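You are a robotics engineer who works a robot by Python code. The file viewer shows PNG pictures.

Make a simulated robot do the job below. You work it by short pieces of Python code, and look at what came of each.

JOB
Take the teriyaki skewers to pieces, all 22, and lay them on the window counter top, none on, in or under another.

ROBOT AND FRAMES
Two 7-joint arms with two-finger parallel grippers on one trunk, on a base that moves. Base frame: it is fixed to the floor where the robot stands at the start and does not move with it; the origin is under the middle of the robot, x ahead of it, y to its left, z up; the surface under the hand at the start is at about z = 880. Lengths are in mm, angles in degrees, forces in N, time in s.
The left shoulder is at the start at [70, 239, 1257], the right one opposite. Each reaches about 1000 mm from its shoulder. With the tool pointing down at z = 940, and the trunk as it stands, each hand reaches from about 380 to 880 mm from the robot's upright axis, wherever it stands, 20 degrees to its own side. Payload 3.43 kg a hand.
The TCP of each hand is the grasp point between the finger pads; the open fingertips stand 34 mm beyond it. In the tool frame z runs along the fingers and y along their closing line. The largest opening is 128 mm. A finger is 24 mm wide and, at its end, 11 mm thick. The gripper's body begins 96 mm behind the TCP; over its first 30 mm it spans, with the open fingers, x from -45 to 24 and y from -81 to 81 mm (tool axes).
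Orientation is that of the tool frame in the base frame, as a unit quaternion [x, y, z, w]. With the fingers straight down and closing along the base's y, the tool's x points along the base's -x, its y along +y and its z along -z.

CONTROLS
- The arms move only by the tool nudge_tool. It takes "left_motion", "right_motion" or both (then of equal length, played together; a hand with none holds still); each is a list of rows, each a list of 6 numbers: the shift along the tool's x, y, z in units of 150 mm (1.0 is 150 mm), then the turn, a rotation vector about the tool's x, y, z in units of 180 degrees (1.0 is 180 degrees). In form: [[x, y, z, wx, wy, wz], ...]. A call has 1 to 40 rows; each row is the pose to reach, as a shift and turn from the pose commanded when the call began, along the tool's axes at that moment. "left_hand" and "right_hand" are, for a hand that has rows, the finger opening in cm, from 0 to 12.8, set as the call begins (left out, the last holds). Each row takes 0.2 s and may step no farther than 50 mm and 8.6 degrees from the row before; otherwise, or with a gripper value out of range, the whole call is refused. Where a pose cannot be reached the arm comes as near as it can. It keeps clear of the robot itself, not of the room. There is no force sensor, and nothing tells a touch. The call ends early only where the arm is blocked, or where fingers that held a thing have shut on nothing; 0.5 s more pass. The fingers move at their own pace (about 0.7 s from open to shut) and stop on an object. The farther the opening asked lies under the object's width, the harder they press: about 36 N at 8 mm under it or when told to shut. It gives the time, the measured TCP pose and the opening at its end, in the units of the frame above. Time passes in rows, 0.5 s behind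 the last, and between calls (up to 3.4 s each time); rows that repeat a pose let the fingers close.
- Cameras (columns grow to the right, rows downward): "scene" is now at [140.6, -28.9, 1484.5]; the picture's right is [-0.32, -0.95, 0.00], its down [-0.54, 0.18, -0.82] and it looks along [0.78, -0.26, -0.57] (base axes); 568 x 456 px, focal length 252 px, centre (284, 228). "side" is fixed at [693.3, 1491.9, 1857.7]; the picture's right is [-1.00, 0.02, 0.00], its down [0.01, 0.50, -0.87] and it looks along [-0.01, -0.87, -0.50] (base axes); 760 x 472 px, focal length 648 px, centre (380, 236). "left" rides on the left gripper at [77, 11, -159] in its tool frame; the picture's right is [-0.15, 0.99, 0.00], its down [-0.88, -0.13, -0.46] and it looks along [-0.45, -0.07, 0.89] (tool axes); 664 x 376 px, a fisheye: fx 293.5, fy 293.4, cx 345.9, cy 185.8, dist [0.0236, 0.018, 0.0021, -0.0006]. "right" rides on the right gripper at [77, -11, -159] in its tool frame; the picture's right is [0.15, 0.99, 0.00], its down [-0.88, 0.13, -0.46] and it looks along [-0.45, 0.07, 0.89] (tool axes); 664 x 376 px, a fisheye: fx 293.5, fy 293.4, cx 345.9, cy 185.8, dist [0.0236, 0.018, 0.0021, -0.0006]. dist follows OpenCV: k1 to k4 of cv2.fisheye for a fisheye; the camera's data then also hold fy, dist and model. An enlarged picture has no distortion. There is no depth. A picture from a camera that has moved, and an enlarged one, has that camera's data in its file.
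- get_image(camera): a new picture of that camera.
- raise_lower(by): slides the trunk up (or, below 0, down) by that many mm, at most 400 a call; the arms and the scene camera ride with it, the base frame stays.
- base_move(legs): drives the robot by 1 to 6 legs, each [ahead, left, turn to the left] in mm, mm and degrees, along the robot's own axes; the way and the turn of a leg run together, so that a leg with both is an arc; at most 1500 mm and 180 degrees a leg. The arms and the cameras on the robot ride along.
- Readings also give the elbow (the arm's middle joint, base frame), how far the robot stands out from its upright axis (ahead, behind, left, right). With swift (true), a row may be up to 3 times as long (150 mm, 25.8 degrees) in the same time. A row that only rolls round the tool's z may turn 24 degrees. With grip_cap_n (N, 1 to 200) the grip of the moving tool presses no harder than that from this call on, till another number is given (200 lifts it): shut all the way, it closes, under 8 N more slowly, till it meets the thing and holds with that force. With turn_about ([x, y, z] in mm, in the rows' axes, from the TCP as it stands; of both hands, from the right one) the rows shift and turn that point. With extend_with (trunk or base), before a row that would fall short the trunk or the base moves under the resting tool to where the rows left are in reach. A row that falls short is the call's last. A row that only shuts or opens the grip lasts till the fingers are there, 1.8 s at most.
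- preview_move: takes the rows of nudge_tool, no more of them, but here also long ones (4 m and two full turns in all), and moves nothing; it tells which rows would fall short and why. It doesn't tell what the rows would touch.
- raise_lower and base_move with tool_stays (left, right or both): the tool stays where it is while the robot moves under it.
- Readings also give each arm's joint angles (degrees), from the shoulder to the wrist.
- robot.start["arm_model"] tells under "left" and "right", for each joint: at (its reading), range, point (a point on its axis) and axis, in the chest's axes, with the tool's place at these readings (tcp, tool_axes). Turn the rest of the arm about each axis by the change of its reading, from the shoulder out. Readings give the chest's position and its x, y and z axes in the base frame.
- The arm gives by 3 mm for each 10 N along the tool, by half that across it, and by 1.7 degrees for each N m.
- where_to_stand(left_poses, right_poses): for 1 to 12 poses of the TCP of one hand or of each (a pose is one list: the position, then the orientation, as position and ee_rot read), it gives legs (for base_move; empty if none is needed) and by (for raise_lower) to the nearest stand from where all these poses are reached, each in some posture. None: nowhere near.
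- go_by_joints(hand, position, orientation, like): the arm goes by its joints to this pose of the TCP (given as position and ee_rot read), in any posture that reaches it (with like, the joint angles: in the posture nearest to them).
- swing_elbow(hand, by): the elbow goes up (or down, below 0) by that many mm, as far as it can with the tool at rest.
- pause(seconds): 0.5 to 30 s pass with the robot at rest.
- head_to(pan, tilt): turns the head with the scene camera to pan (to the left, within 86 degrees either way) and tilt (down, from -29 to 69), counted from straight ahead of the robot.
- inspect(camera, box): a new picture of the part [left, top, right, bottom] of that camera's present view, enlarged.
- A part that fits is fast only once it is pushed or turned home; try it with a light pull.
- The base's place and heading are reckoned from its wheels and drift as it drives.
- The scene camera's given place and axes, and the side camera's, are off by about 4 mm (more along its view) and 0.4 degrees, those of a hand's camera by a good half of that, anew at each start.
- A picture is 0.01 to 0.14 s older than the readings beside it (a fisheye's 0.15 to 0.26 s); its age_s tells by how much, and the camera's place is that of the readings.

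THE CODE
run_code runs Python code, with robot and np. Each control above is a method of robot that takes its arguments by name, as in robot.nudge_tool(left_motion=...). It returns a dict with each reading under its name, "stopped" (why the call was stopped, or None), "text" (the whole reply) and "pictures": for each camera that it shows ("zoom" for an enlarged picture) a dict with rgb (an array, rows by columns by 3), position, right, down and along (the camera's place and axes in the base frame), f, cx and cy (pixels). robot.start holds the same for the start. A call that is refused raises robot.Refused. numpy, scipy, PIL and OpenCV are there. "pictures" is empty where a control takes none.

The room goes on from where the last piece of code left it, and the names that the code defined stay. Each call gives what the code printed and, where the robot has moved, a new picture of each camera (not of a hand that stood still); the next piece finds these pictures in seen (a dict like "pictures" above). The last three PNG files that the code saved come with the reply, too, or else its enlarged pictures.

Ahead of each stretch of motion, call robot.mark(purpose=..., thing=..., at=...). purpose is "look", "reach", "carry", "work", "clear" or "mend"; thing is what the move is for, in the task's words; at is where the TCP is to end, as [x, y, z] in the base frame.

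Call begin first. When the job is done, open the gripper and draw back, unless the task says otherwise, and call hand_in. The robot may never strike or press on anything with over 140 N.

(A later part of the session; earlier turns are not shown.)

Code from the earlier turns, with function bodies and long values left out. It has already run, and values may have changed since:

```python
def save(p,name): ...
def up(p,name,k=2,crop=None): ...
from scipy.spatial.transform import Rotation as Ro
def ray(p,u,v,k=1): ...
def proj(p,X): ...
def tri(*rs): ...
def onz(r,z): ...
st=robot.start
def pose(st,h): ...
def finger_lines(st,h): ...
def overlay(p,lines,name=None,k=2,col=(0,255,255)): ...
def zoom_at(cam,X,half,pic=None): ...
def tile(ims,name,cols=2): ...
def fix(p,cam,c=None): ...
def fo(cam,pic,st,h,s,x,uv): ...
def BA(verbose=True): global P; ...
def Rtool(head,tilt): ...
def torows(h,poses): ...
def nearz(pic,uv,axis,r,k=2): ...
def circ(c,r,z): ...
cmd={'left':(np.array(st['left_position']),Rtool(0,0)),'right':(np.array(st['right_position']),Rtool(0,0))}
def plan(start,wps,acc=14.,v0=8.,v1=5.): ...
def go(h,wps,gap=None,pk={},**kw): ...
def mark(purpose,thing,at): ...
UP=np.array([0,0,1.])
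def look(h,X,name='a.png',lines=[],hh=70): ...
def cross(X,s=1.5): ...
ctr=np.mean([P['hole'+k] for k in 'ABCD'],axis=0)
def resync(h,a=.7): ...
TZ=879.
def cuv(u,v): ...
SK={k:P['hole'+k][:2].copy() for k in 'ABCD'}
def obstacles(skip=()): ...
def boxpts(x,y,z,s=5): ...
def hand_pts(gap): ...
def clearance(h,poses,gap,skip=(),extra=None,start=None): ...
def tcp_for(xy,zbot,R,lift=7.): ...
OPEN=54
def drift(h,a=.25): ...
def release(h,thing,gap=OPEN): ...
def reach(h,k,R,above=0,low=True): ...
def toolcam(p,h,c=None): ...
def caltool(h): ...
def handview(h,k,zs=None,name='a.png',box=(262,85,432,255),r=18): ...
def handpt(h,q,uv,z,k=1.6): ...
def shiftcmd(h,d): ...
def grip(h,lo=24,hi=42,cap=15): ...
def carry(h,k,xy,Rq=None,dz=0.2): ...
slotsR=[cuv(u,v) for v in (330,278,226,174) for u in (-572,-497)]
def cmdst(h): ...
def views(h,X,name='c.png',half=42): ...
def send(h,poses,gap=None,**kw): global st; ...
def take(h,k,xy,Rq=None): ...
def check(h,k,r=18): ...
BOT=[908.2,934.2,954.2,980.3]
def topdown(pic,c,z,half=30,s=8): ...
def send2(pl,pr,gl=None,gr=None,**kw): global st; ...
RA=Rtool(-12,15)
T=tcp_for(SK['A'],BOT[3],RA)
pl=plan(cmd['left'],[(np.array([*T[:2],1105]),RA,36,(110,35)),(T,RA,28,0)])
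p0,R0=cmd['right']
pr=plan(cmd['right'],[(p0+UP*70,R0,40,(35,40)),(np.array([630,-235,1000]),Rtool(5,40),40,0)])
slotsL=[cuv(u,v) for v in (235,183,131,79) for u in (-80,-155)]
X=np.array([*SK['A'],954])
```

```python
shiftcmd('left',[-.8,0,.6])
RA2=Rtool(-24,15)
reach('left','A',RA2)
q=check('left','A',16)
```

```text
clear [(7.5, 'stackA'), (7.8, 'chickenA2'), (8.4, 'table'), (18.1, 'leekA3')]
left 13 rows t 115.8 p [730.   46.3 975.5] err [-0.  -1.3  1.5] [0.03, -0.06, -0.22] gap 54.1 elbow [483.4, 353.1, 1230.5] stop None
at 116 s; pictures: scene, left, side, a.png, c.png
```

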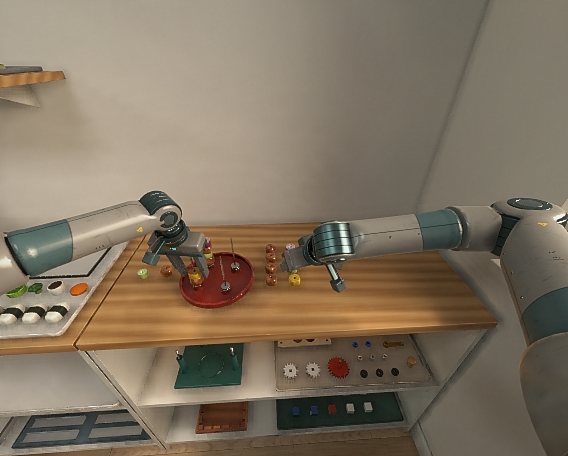

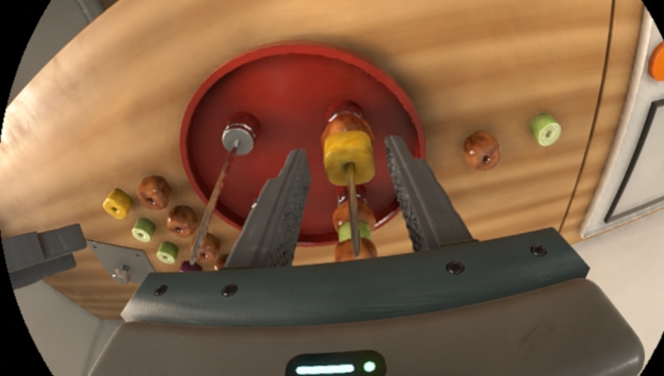

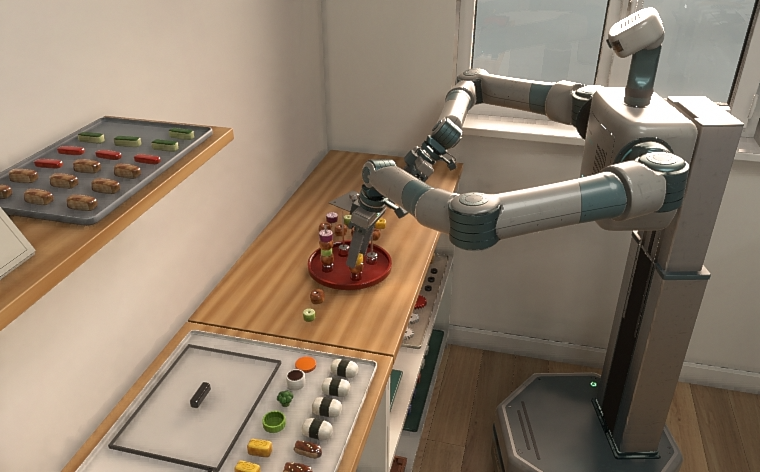

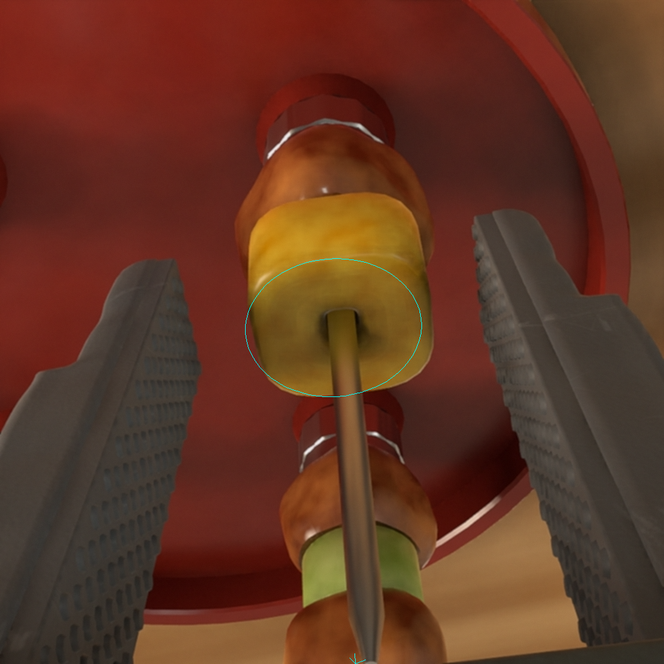

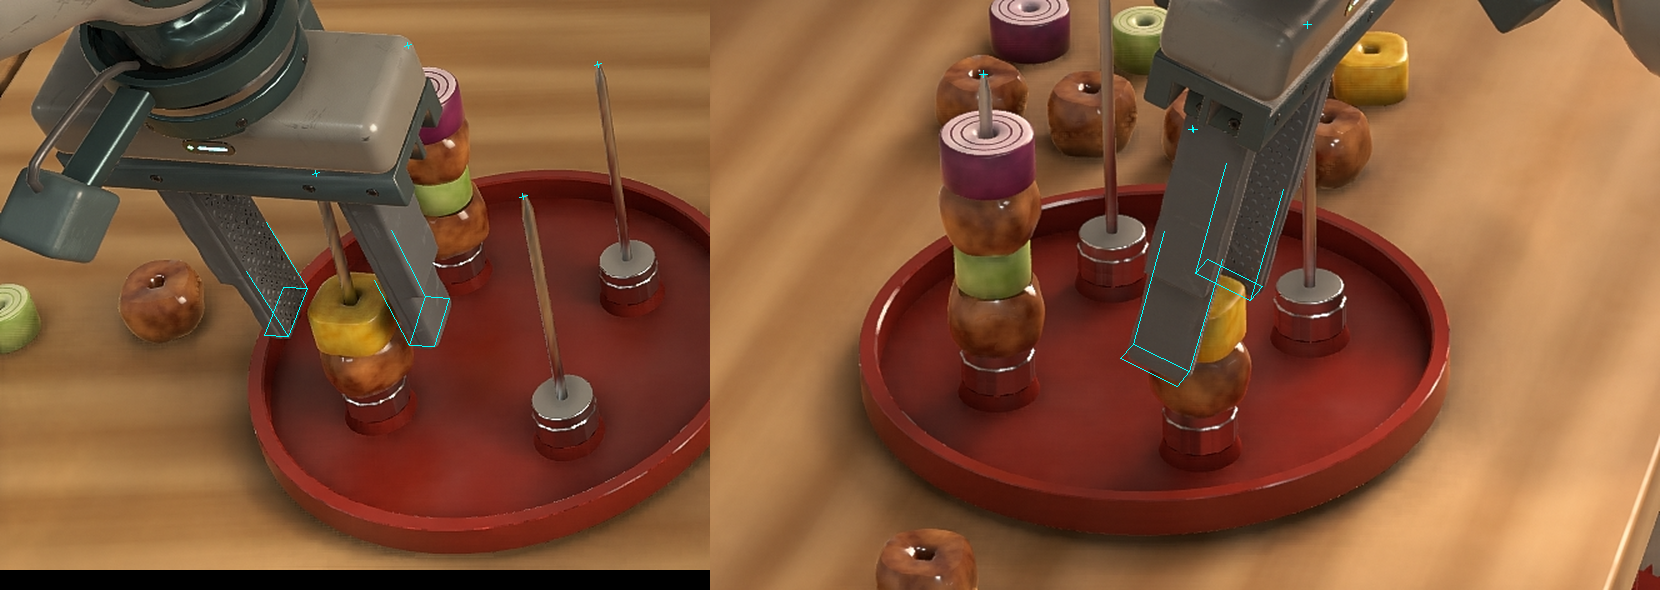

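```python
take('left','A',slotsL[2],RA)
shiftcmd('left',[0,-.8,0])
reach('left','A',RA)
q=check('left','A')
```

```text
left 1 rows t 117.1 p [731.2  46.  976. ] err [ 1.2 -1.6  2. ] [0.27, 0.02, -0.06] gap 34.3 elbow [482.9, 351.2, 1230.9] stop None
clear [(0.2, 'table'), (14.1, 'leekA3'), (41.5, 'chickenA2'), (49.8, 'spikeB')] [(4.1, 'table'), (26.7, 'leekA3'), (33.8, 'chickenA2'), (85.9, 'tray')]
left 17 rows t 121.0 p [798.  226.4 919.7] err [ 2.1 -1.2  0.7] [0.31, 0.06, -0.0] gap 34.2 elbow [455.5, 426.8, 1201.6] stop None
left 1 rows t 121.6 p [798.5 226.6 919.5] err [ 2.6 -1.   0.5] [0.33, 0.17, -0.0] gap 54.1 elbow [452.9, 425.7, 1202.5] stop None
clear [(7.2, 'pineappleA1'), (7.5, 'stackA'), (7.5, 'table'), (14.1, 'tray')]
left 16 rows t 125.3 p [731.7  45.5 949.7] err [ 2.1 -0.6  1.7] [0.34, 0.17, -0.12] gap 54.1 elbow [485.4, 339.2, 1220.0] stop None
at 125 s; pictures: scene, left, side, a.png, c.png
```

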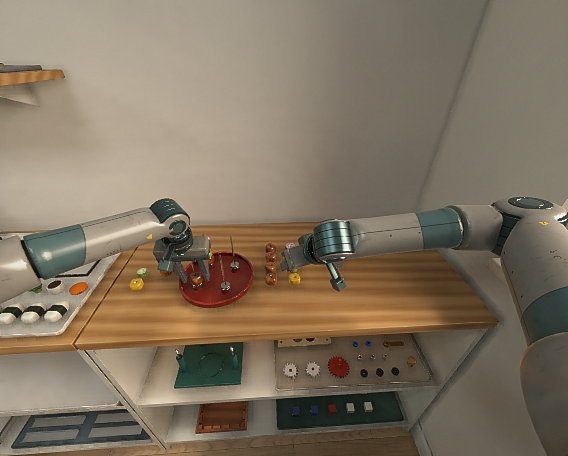

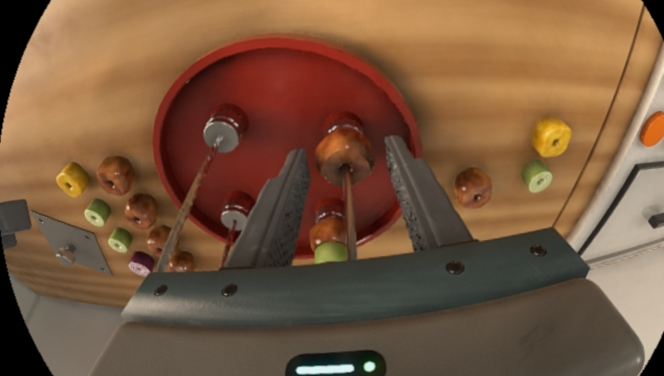

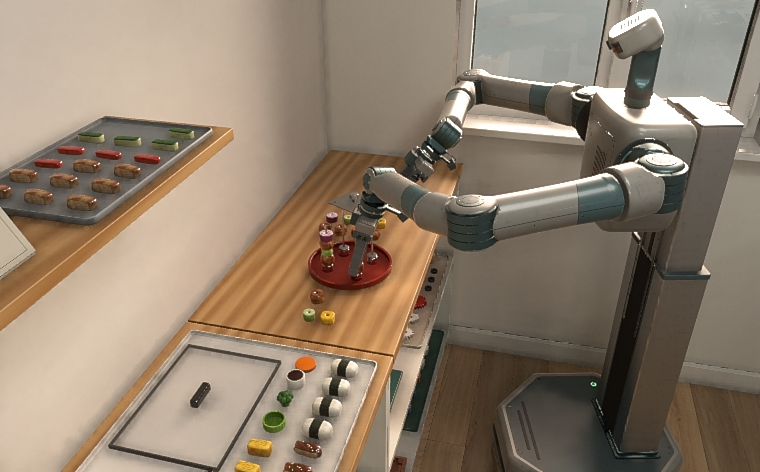

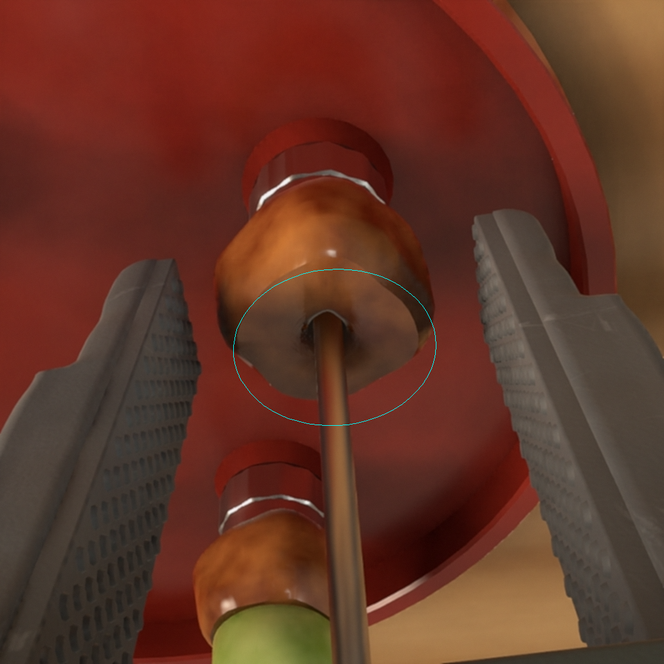

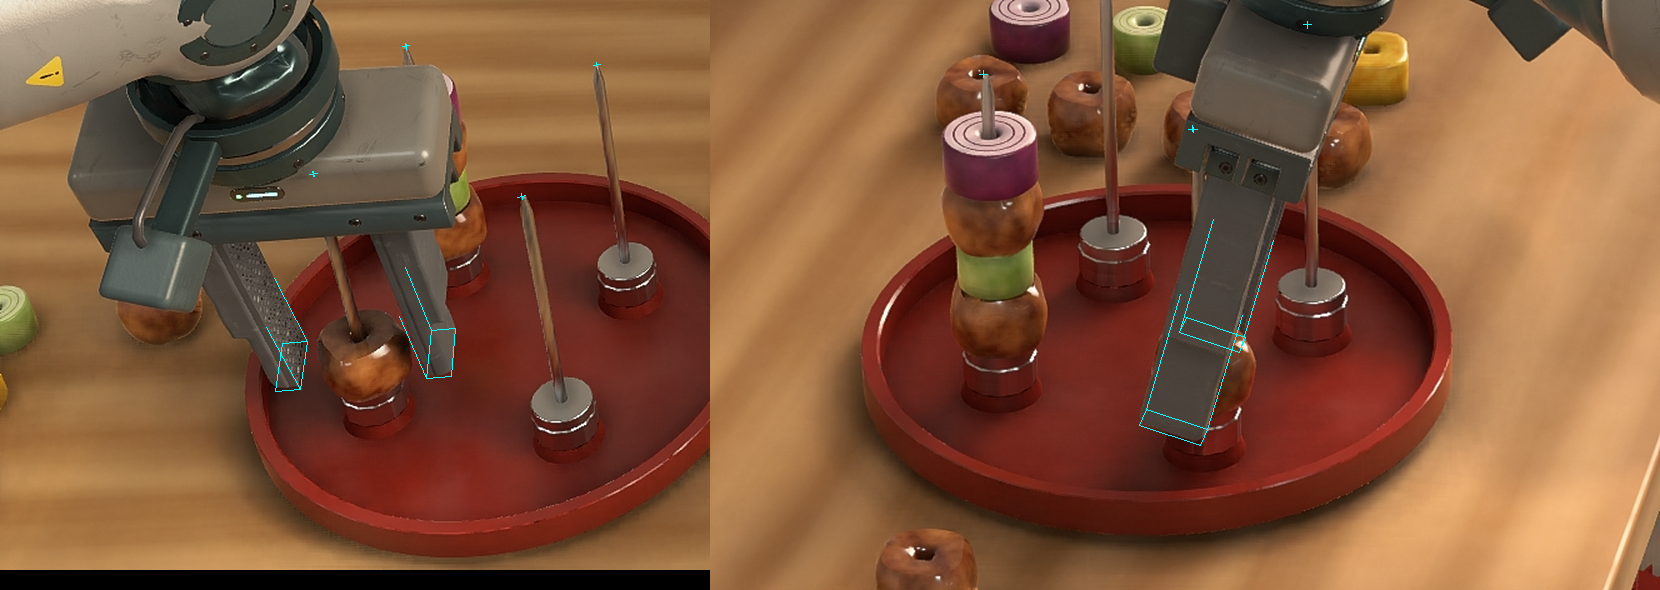

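```python
for k in SK: SK[k]=SK[k]+np.array([-1.,-.6])
shiftcmd('left',[1.2,0.2,0])
take('left','A',slotsL[3])
RD=Rtool(-12,15)
reach('left','D',RD)
q=check('left','D')
```

```text
left 1 rows t 126.7 p [731.3  45.8 949.4] err [ 0.5 -0.5  1.4] [-0.04, -0.02, -0.05] gap 37.3 elbow [483.0, 344.7, 1217.6] stop None
clear [(0.2, 'table'), (14.1, 'chickenA2'), (23.5, 'pineappleA1'), (24.9, 'tray')] [(4.1, 'table'), (16.7, 'pineappleA1'), (18.7, 'tray'), (24.4, 'chickenA2')]
left 16 rows t 130.4 p [775.7 156.6 919.2] err [-2.9  0.6  0.2] [-0.04, -0.02, -0.05] gap 37.3 elbow [468.3, 397.3, 1203.7] stop None
left 1 rows t 131.0 p [776.  157.  918.1] err [-2.6  1.  -0.9] [0.08, -0.03, -0.03] gap 54.2 elbow [467.1, 398.2, 1202.0] stop None
clear [(6.8, 'chickenA0'), (7.5, 'stackD'), (7.8, 'table'), (16.7, 'pineappleA1')]
left 12 rows t 134.0 p [ 806.6    1.1 1020.7] err [-1.2 -2.3  0.6] [0.08, -0.03, -0.03] gap 54.2 elbow [499.6, 252.9, 1256.9] stop None
at 134 s; pictures: scene, left, side, a.png, c.png
```

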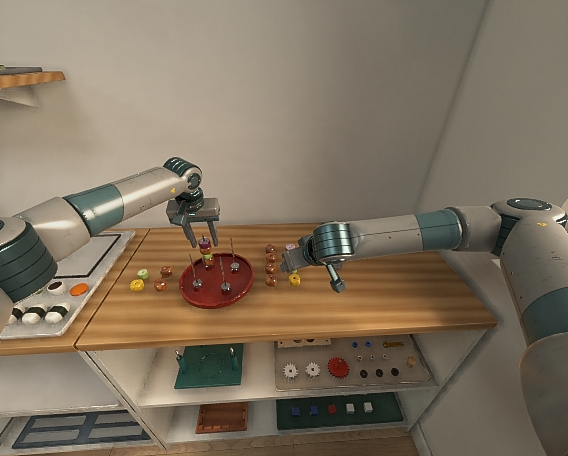

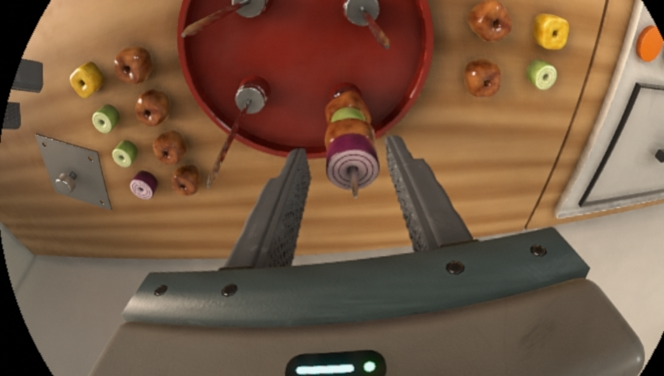

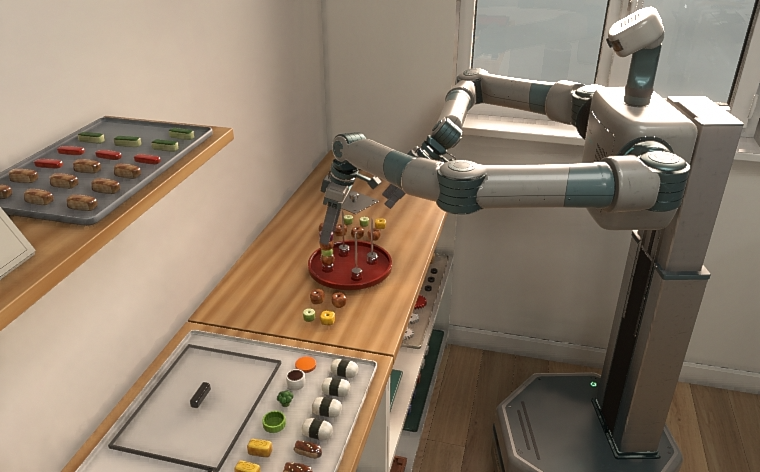

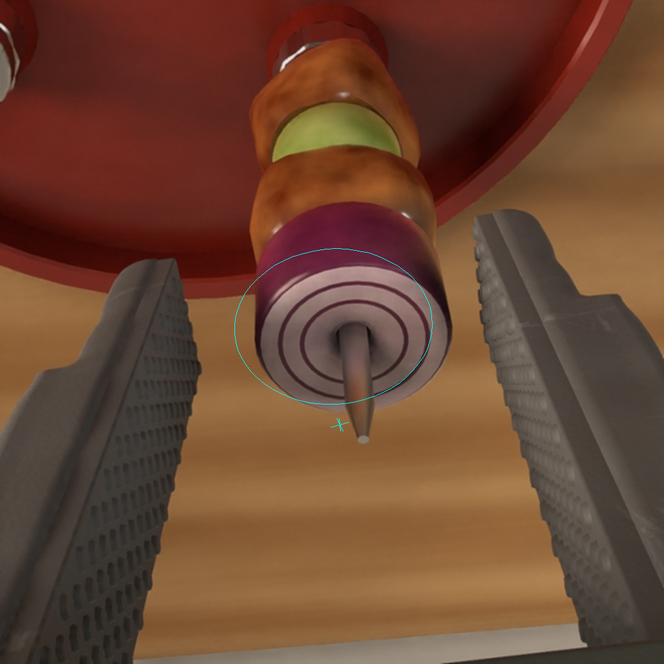

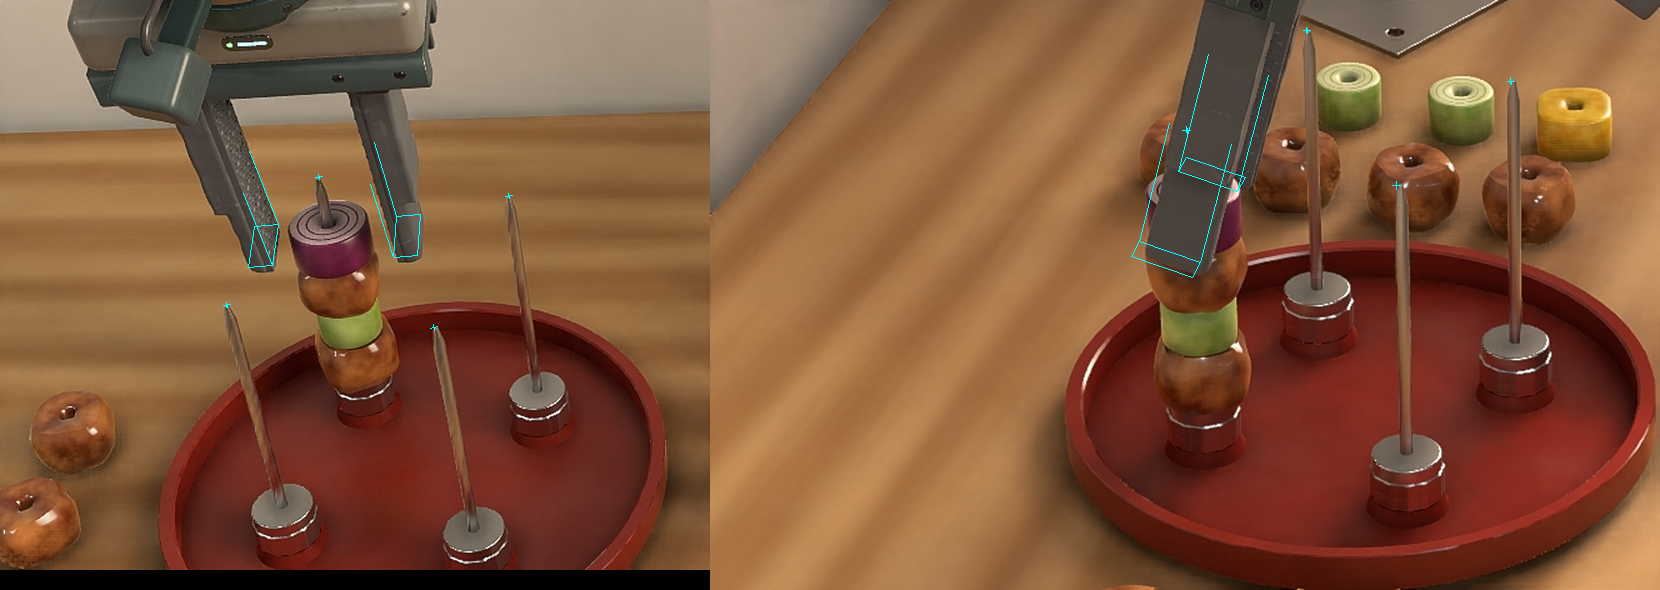

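```python
def centre_grip(h,dy,df=0,lo=24,hi=42):
    T,R=cmd[h]; f=np.cross(R[:,1],UP); shiftcmd(h,-(R[:,1]*dy+f*df))
    r=send(h,[(T,R)]*3,gap=0,grip_cap_n=15); assert lo<r[h+'_finger_gap']<hi
centre_grip('left',2.3,1.5,hi=37.5)
nm=carry('left','D',slotsL[4]); release('left',nm+' piece of the teriyaki skewers')
reach('left','D',RD)
q=check('left','D')
```

```text
left 3 rows t 135.3 p [ 807.     4.2 1021.8] err [-0.8  0.8  1.7] [0.23, 0.18, -0.13] gap 34.9 elbow [499.6, 252.9, 1256.9] stop None
clear [(0.2, 'table'), (14.1, 'pineappleA1'), (41.3, 'chickenA0'), (55.6, 'spikeA')] [(4.1, 'table'), (26.7, 'pineappleA1'), (33.8, 'chickenA0'), (74.2, 'leekA3')]
left 16 rows t 138.9 p [746.  243.4 921. ] err [0.3 2.2 2. ] [0.12, 0.08, -0.26] gap 34.8 elbow [422.3, 471.8, 1200.9] stop None
left 1 rows t 139.9 p [746.1 243.5 920.9] err [0.4 2.3 1.9] [0.1, 0.08, -0.15] gap 54.0 elbow [422.3, 471.8, 1200.9] stop None
clear [(7.5, 'stackD'), (7.8, 'table'), (8.0, 'onionD3'), (23.8, 'spikeD')]
left 15 rows t 143.9 p [807.3   6.  996.5] err [-0.5  2.6  2.5] [0.1, 0.08, -0.15] gap 54.0 elbow [500.6, 252.6, 1242.8] stop None
at 144 s; pictures: scene, left, side, a.png, c.png
```

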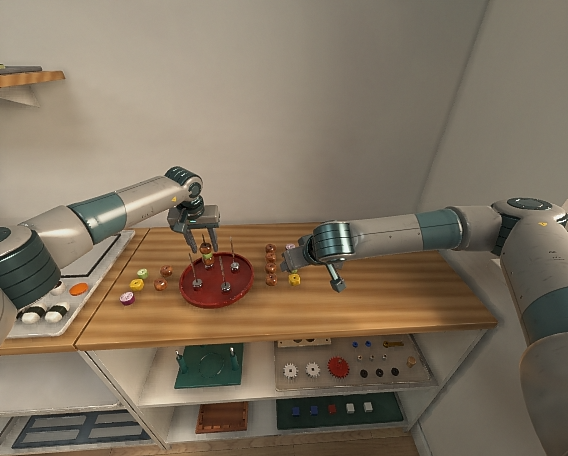

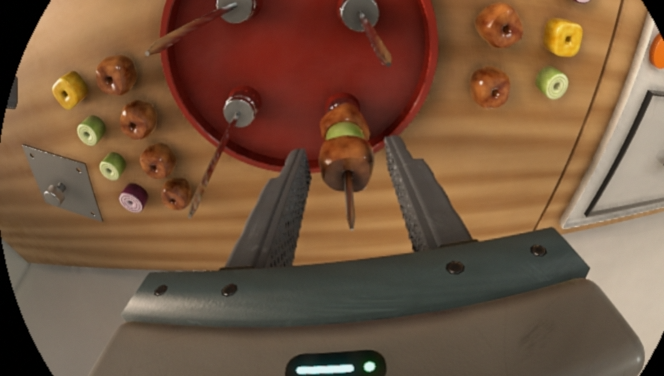

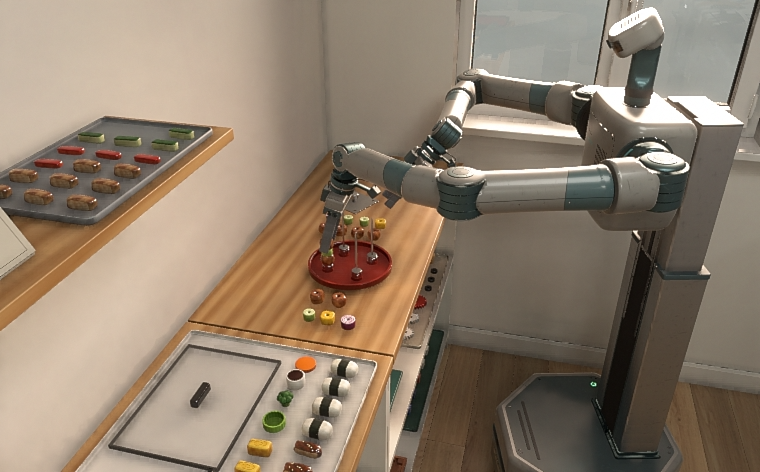

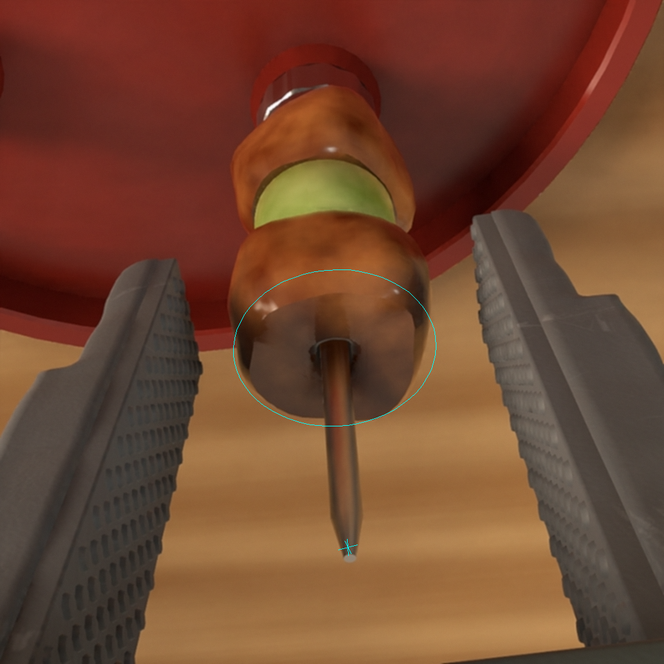

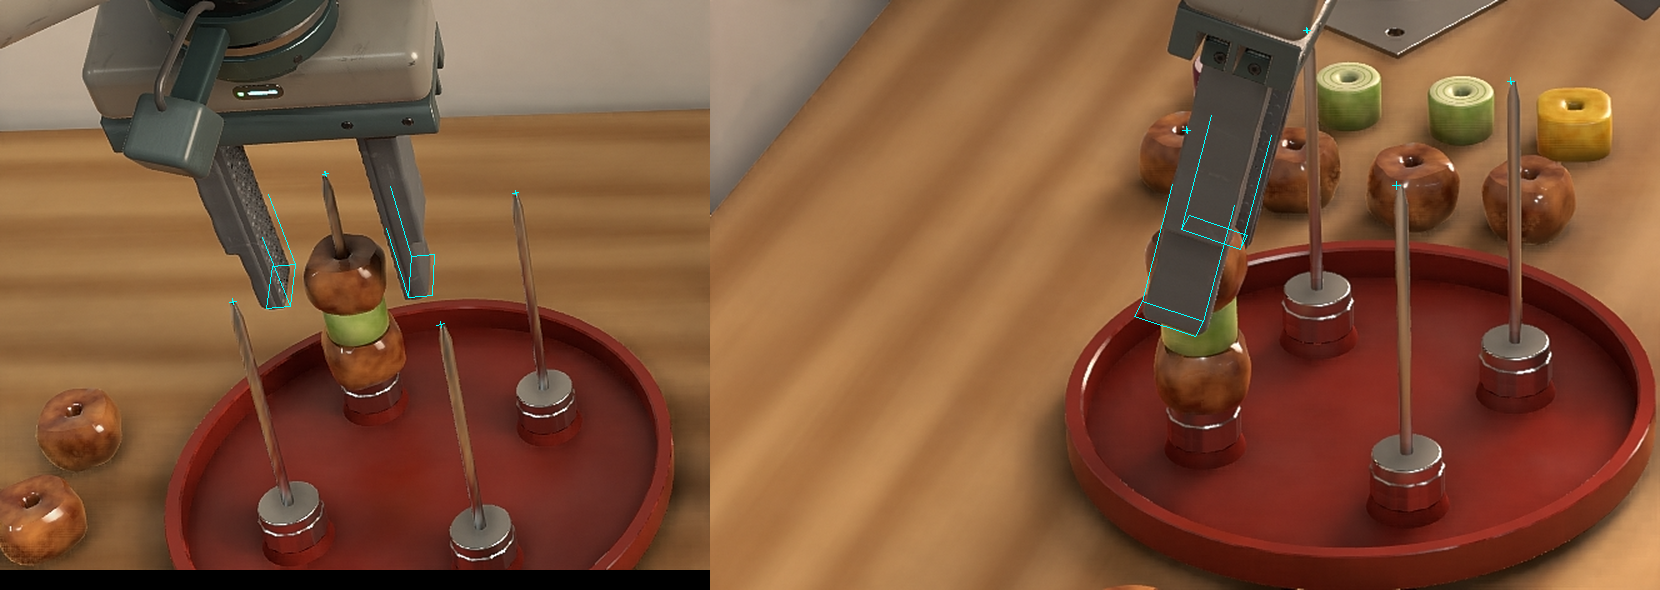

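```python
take('left','D',slotsL[5])
shiftcmd('left',[0,.5,0])
reach('left','D',RD)
q=check('left','D',14.5)
```

```text
left 1 rows t 145.1 p [807.4   6.  996.1] err [-0.4  2.6  2.1] [0.23, 0.18, -0.13] gap 37.5 elbow [499.4, 254.8, 1243.2] stop None
clear [(0.2, 'table'), (14.1, 'chickenA0'), (24.6, 'onionD3'), (36.2, 'tray')] [(4.1, 'table'), (17.9, 'onionD3'), (26.7, 'chickenA0'), (28.4, 'tray')]
left 16 rows t 148.8 p [725.7 170.5 921.7] err [-0.5  1.8  2.7] [0.35, 0.28, -0.12] gap 37.2 elbow [444.7, 438.5, 1209.1] stop None
left 1 rows t 149.7 p [725.6 170.4 921.5] err [-0.6  1.7  2.5] [0.19, -0.16, -0.13] gap 54.0 elbow [444.7, 439.4, 1208.5] stop None
clear [(7.5, 'chickenD2'), (7.5, 'stackD'), (7.5, 'table'), (17.4, 'onionD3')]
left 15 rows t 153.7 p [807.5   3.  976.3] err [-0.3 -0.4  2.3] [0.19, -0.16, -0.13] gap 54.0 elbow [499.8, 248.6, 1233.4] stop None
at 154 s; pictures: scene, left, side, a.png, c.png
```

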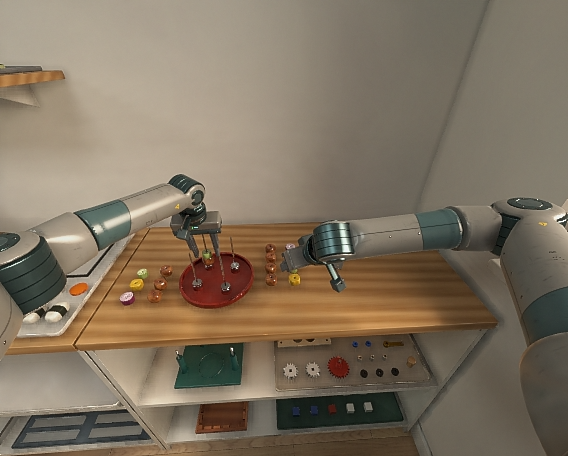

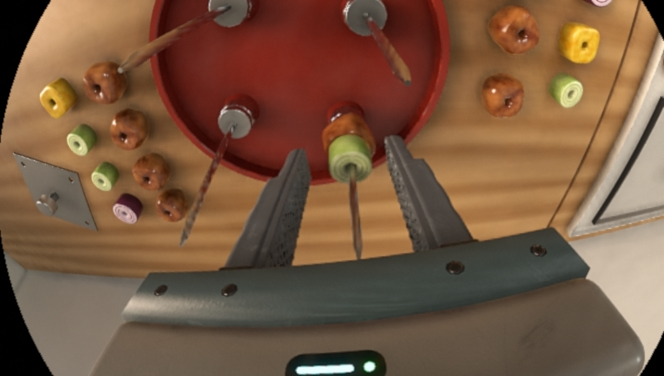

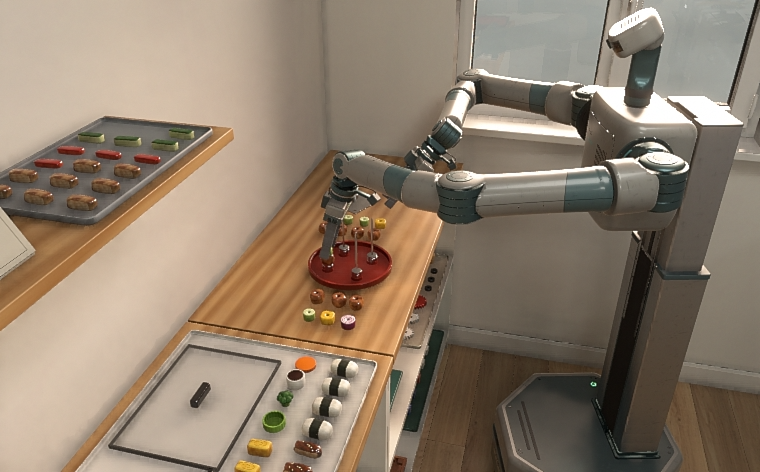

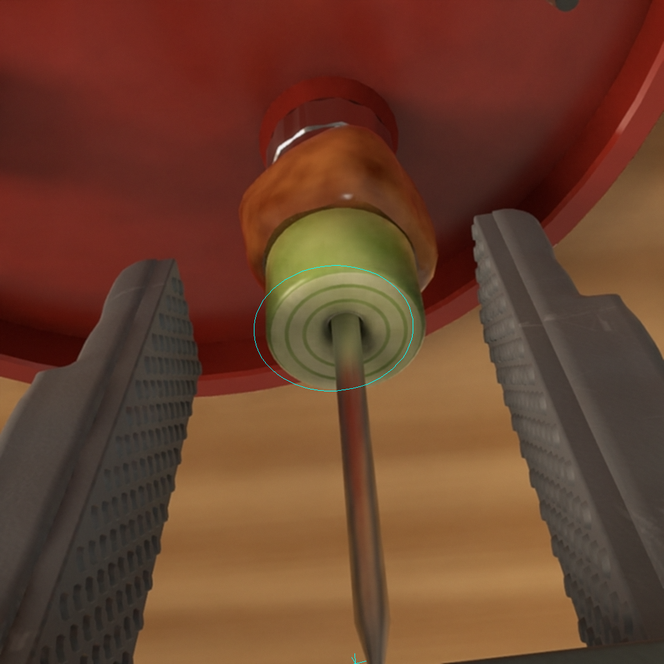

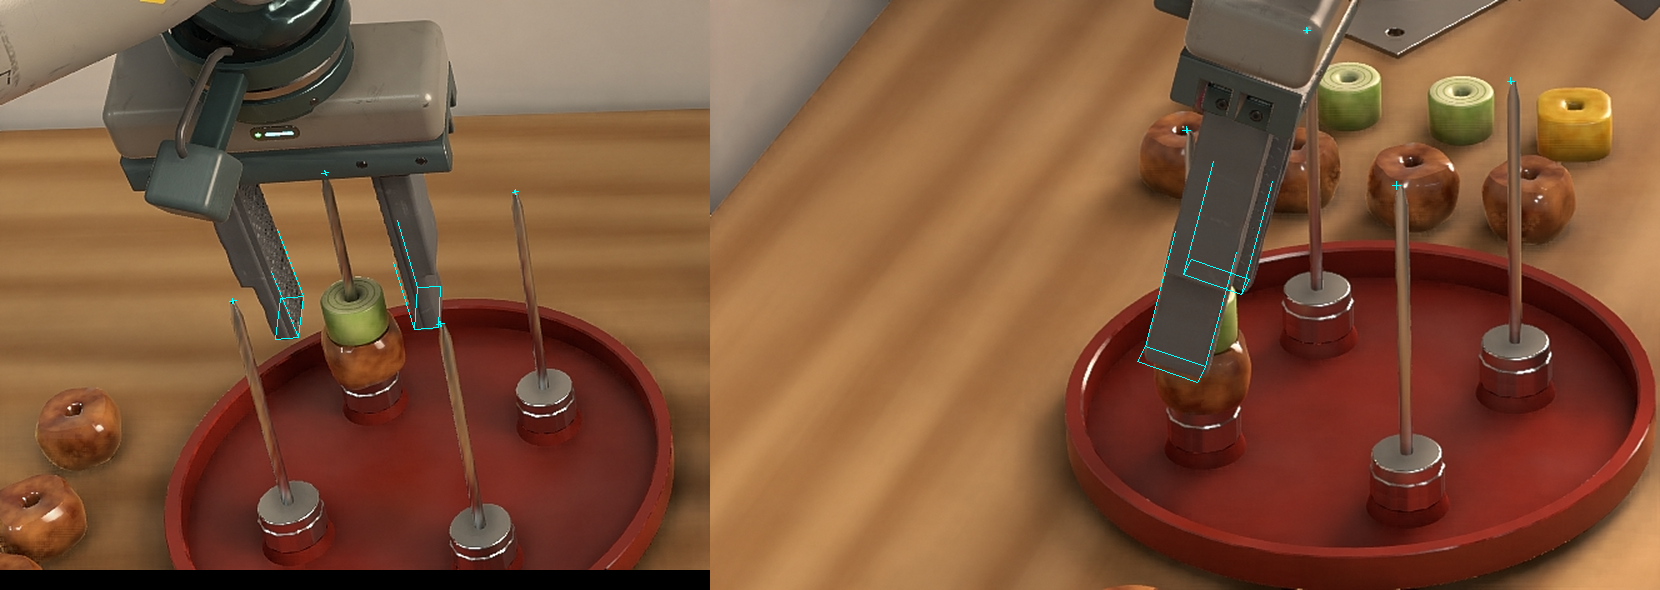

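```python
centre_grip('left',1.2,0,hi=31)
nm=carry('left','D',slotsL[6]); release('left',nm+' piece of the teriyaki skewers')
reach('left','D',RD)
q=check('left','D')
```

```text
left 3 rows t 155.0 p [807.3   4.8 974.2] err [-0.5  1.4  0.2] [0.0, 0.21, -0.16] gap 34.2 elbow [501.9, 252.0, 1228.4] stop None
Traceback (most recent call last):
  File "code32", line 1, in <module>
    centre_grip('left',1.2,0,hi=31)
    ~~~~~~~~~~~^^^^^^^^^^^^^^^^^^^^
  File "code30", line 3, in centre_grip
    r=send(h,[(T,R)]*3,gap=0,grip_cap_n=15); assert lo<r[h+'_finger_gap']<hi
                                                    ^^^^^^^^^^^^^^^^^^^^^^^^
AssertionError
at 155 s; pictures: scene, left, side
```

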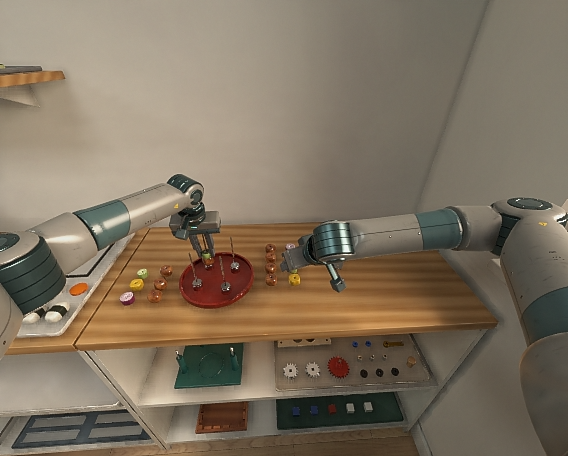

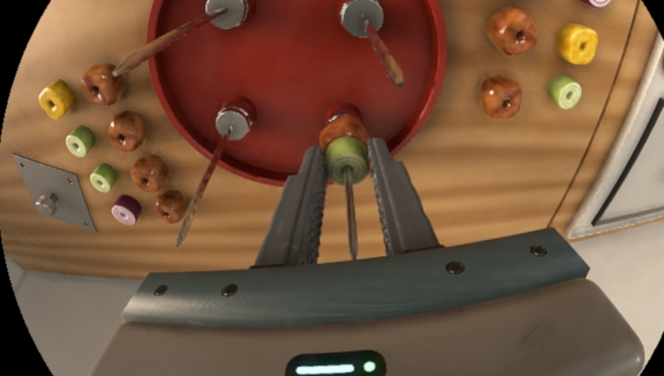

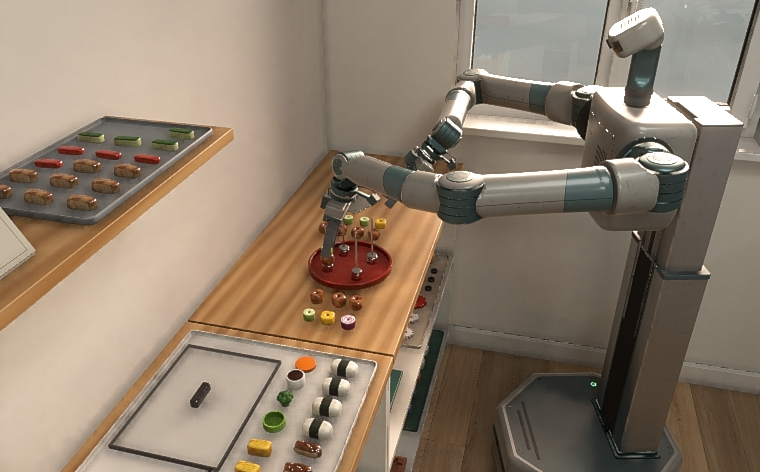

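```python
q=check('left','D',14.5)
```

```text
at 155 s; pictures: a.png, c.png
```

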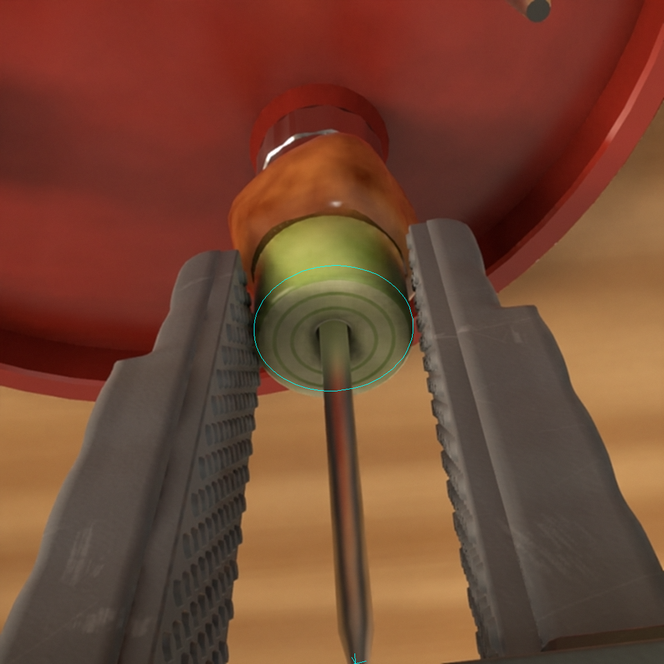

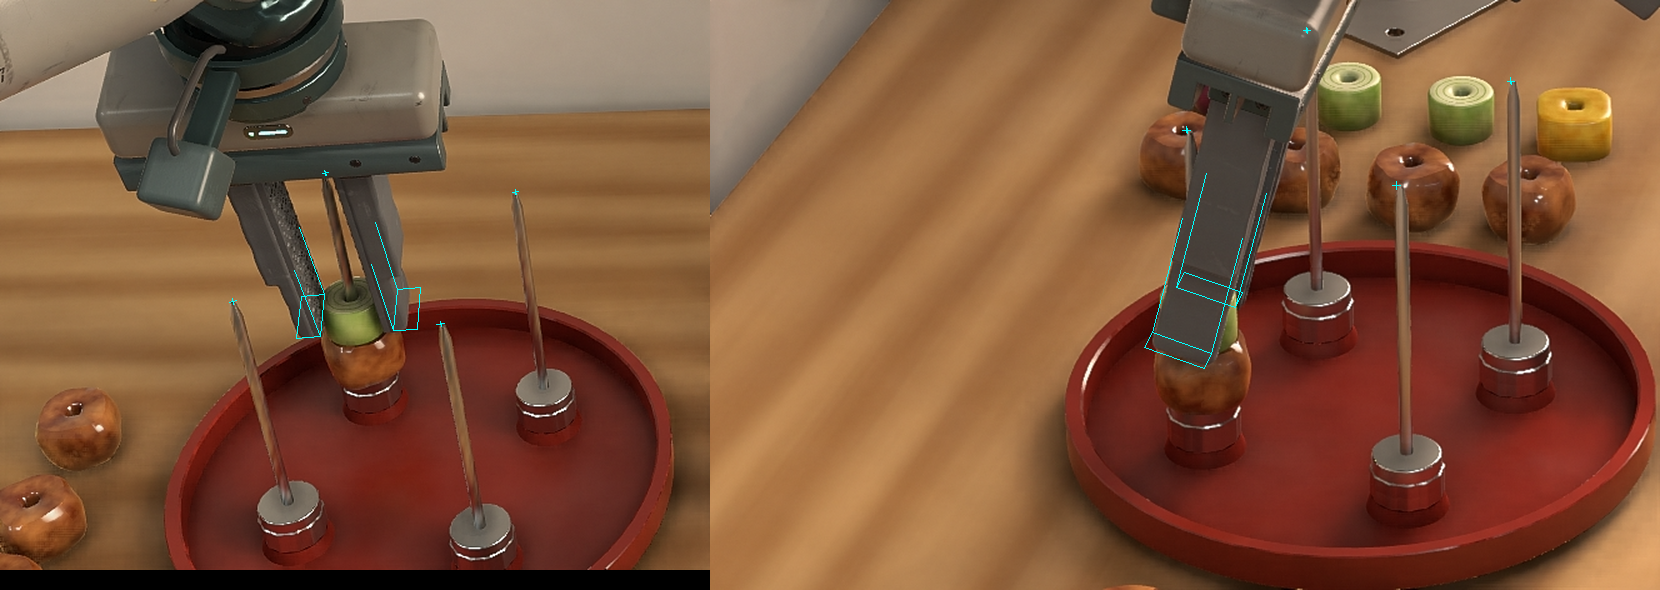

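```python
nm=carry('left','D',slotsL[6]); assert 24<st['left_finger_gap']<31
release('left',nm+' piece of the teriyaki skewers')
reach('left','D',RD)
q=check('left','D')
```

```text
clear [(0.2, 'table'), (14.1, 'onionD3'), (41.6, 'chickenD2'), (46.2, 'spikeA')] [(4.1, 'table'), (26.7, 'onionD3'), (33.8, 'chickenD2'), (74.2, 'pineappleA1')]
left 19 rows t 160.0 p [695.8 257.3 920.4] err [0.3 2.6 1.4] [0.11, 0.31, -0.04] gap 26.8 elbow [400.9, 507.4, 1205.9] stop None
left 1 rows t 160.6 p [695.8 256.4 920.1] err [0.3 1.7 1.1] [-0.06, -0.24, -0.04] gap 54.0 elbow [400.2, 508.4, 1206.3] stop None
clear [(7.5, 'stackD'), (7.8, 'table'), (8.0, 'leekD1'), (14.1, 'tray')]
left 17 rows t 165.2 p [809.2   5.7 948.7] err [1.4 2.3 0.7] [-0.03, 0.1, -0.05] gap 54.0 elbow [498.8, 247.4, 1216.4] stop None
at 165 s; pictures: scene, left, side, a.png, c.png
```

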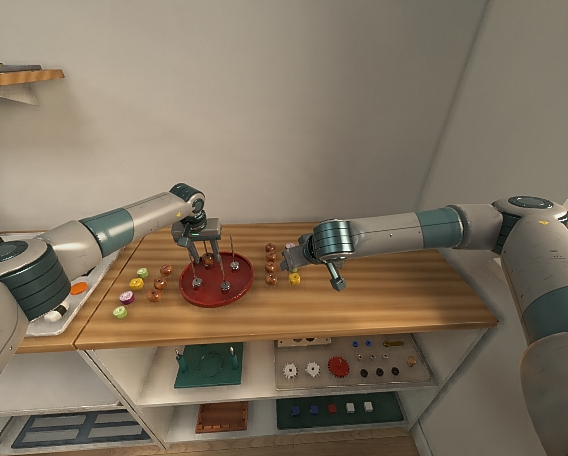

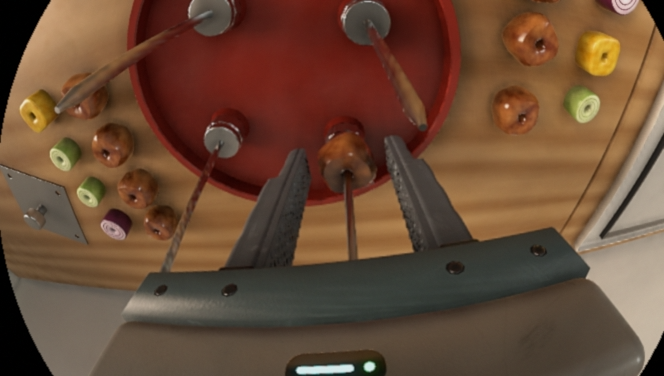

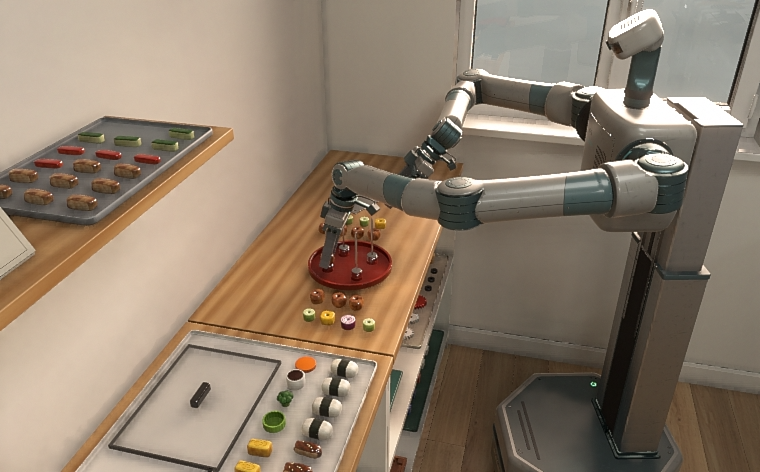

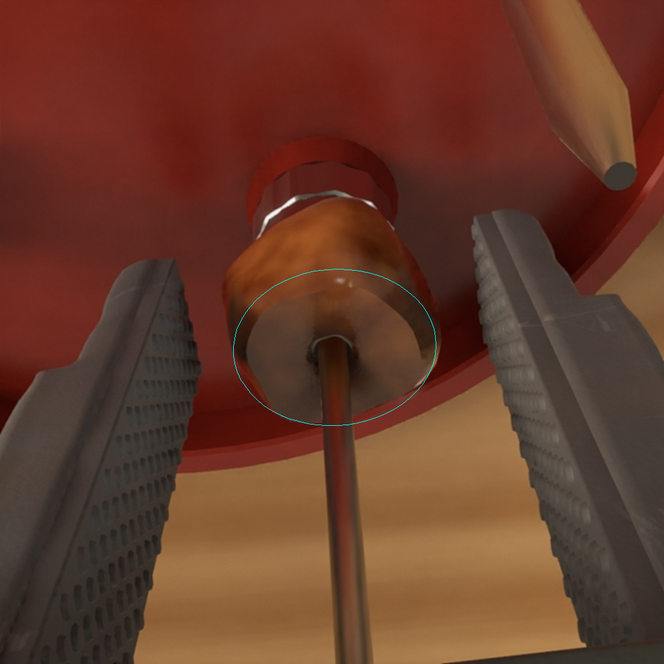

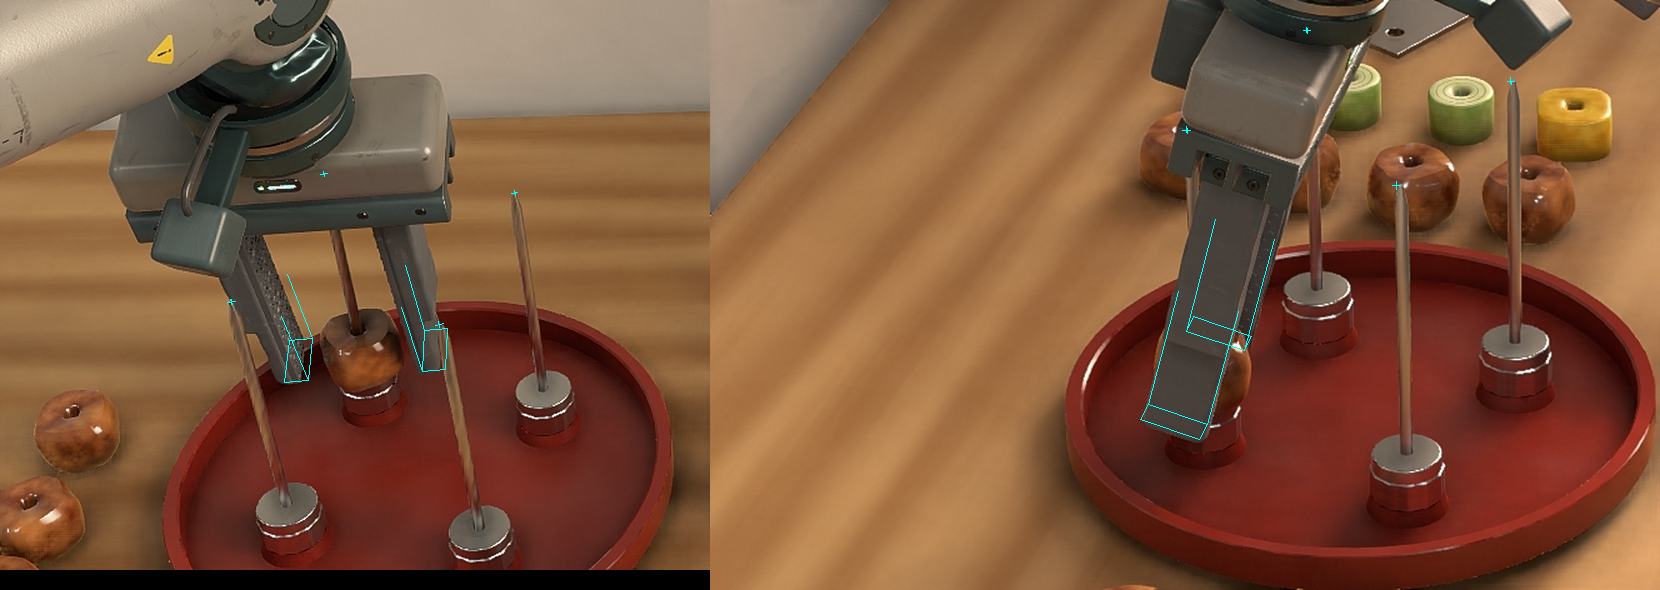

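```python
take('left','D',slotsL[7])
TH=62;GZ=928.;DD=2.5
def sk_grasp(k,head):
    R=Rtool(head,TH); return np.array([*SK[k],GZ])-(34-DD)*R[:,2],R
def sk_lay(xy,head,dz=.3):
    R=Rtool(head,TH-96); return np.array([*xy,TZ+13.5-(GZ-908)*.107+dz])-(34-DD)*R[:,2],R
for k,hd,u in (('B',12,-790),('C',8,-735),('A',15,-680),('D',15,-625)):
    g=sk_grasp(k,hd); l=sk_lay(cuv(u,95),-15)
    r=robot.preview_move(right_motion=torows('right',[g,(g[0]+UP*60,g[1]),(l[0]+UP*60,l[1]),l]))
    print(k,g[0],l[0],r['text'])
X=np.array([*ctr[:2],960]); ya=zoom_at('scene',X,36); yb=zoom_at('side',X,40)
L=sum([cross(np.array([*SK[k],1025.]))+[circ(SK[k],13.3,908.2)] for k in 'ABCD'],[])
overlay(fix(ya,'scene'),L,'a.png');overlay(fix(yb,'side'),L,'b.png');
```

```text
left 1 rows t 166.6 p [808.8   6.1 948.9] err [1.  2.7 0.9] [0.14, 0.31, -0.26] gap 35.6 elbow [500.0, 248.5, 1213.9] stop None
clear [(0.2, 'table'), (14.1, 'chickenD2'), (25.3, 'leekD1'), (36.1, 'spikeA')] [(4.1, 'table'), (17.9, 'leekD1'), (26.7, 'chickenD2'), (35.7, 'onionD3')]
left 18 rows t 171.3 p [676.9 184.1 920.5] err [0.9 1.9 1.5] [0.09, 0.08, -0.03] gap 35.4 elbow [426.9, 473.6, 1205.0] stop None
left 1 rows t 171.8 p [677.1 184.  920.6] err [1.1 1.8 1.6] [0.09, 0.08, -0.03] gap 54.3 elbow [426.2, 472.4, 1205.9] stop None
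B [666.1 -40.9 942.8] [ 550.4 -441.4  916.8] right hand would fall short: row 1, 2 (row 1: joint 5 at its end (1 is at the shoulder); short by 68.0 mm and 8.0 degrees; another posture of the arm reaches the last pose; with extend_with the robot looks for a place from which the rows are in reach)
C [745.1 -81.4 942.8] [ 564.7 -388.3  916.8] right hand would fall short: row 1, 2 (row 1: joint 5 at its end (1 is at the shoulder); short by 55.0 mm and 6.0 degrees; another posture of the arm reaches the last pose; with extend_with the robot looks for a place from which the rows are in reach)
A [708.7  36.8 942.8] [ 579.  -335.1  916.8] right hand would fall short: row 1 (row 1: joint 3, 5 at its end (1 is at the shoulder); short by 23.0 mm and 3.0 degrees; another posture of the arm reaches the last pose; with extend_with the robot looks for a place from which the rows are in reach)
D [788.   -5.3 942.8] [ 593.3 -282.   916.8] right hand would fall short: row 1, 2 (row 1: joint 5 at its end (1 is at the shoulder); short by 54.0 mm and 5.0 degrees; another posture of the arm reaches the last pose; with extend_with the robot looks for a place from which the rows are in reach)
at 172 s; pictures: scene, left, side, a.png, b.png
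```

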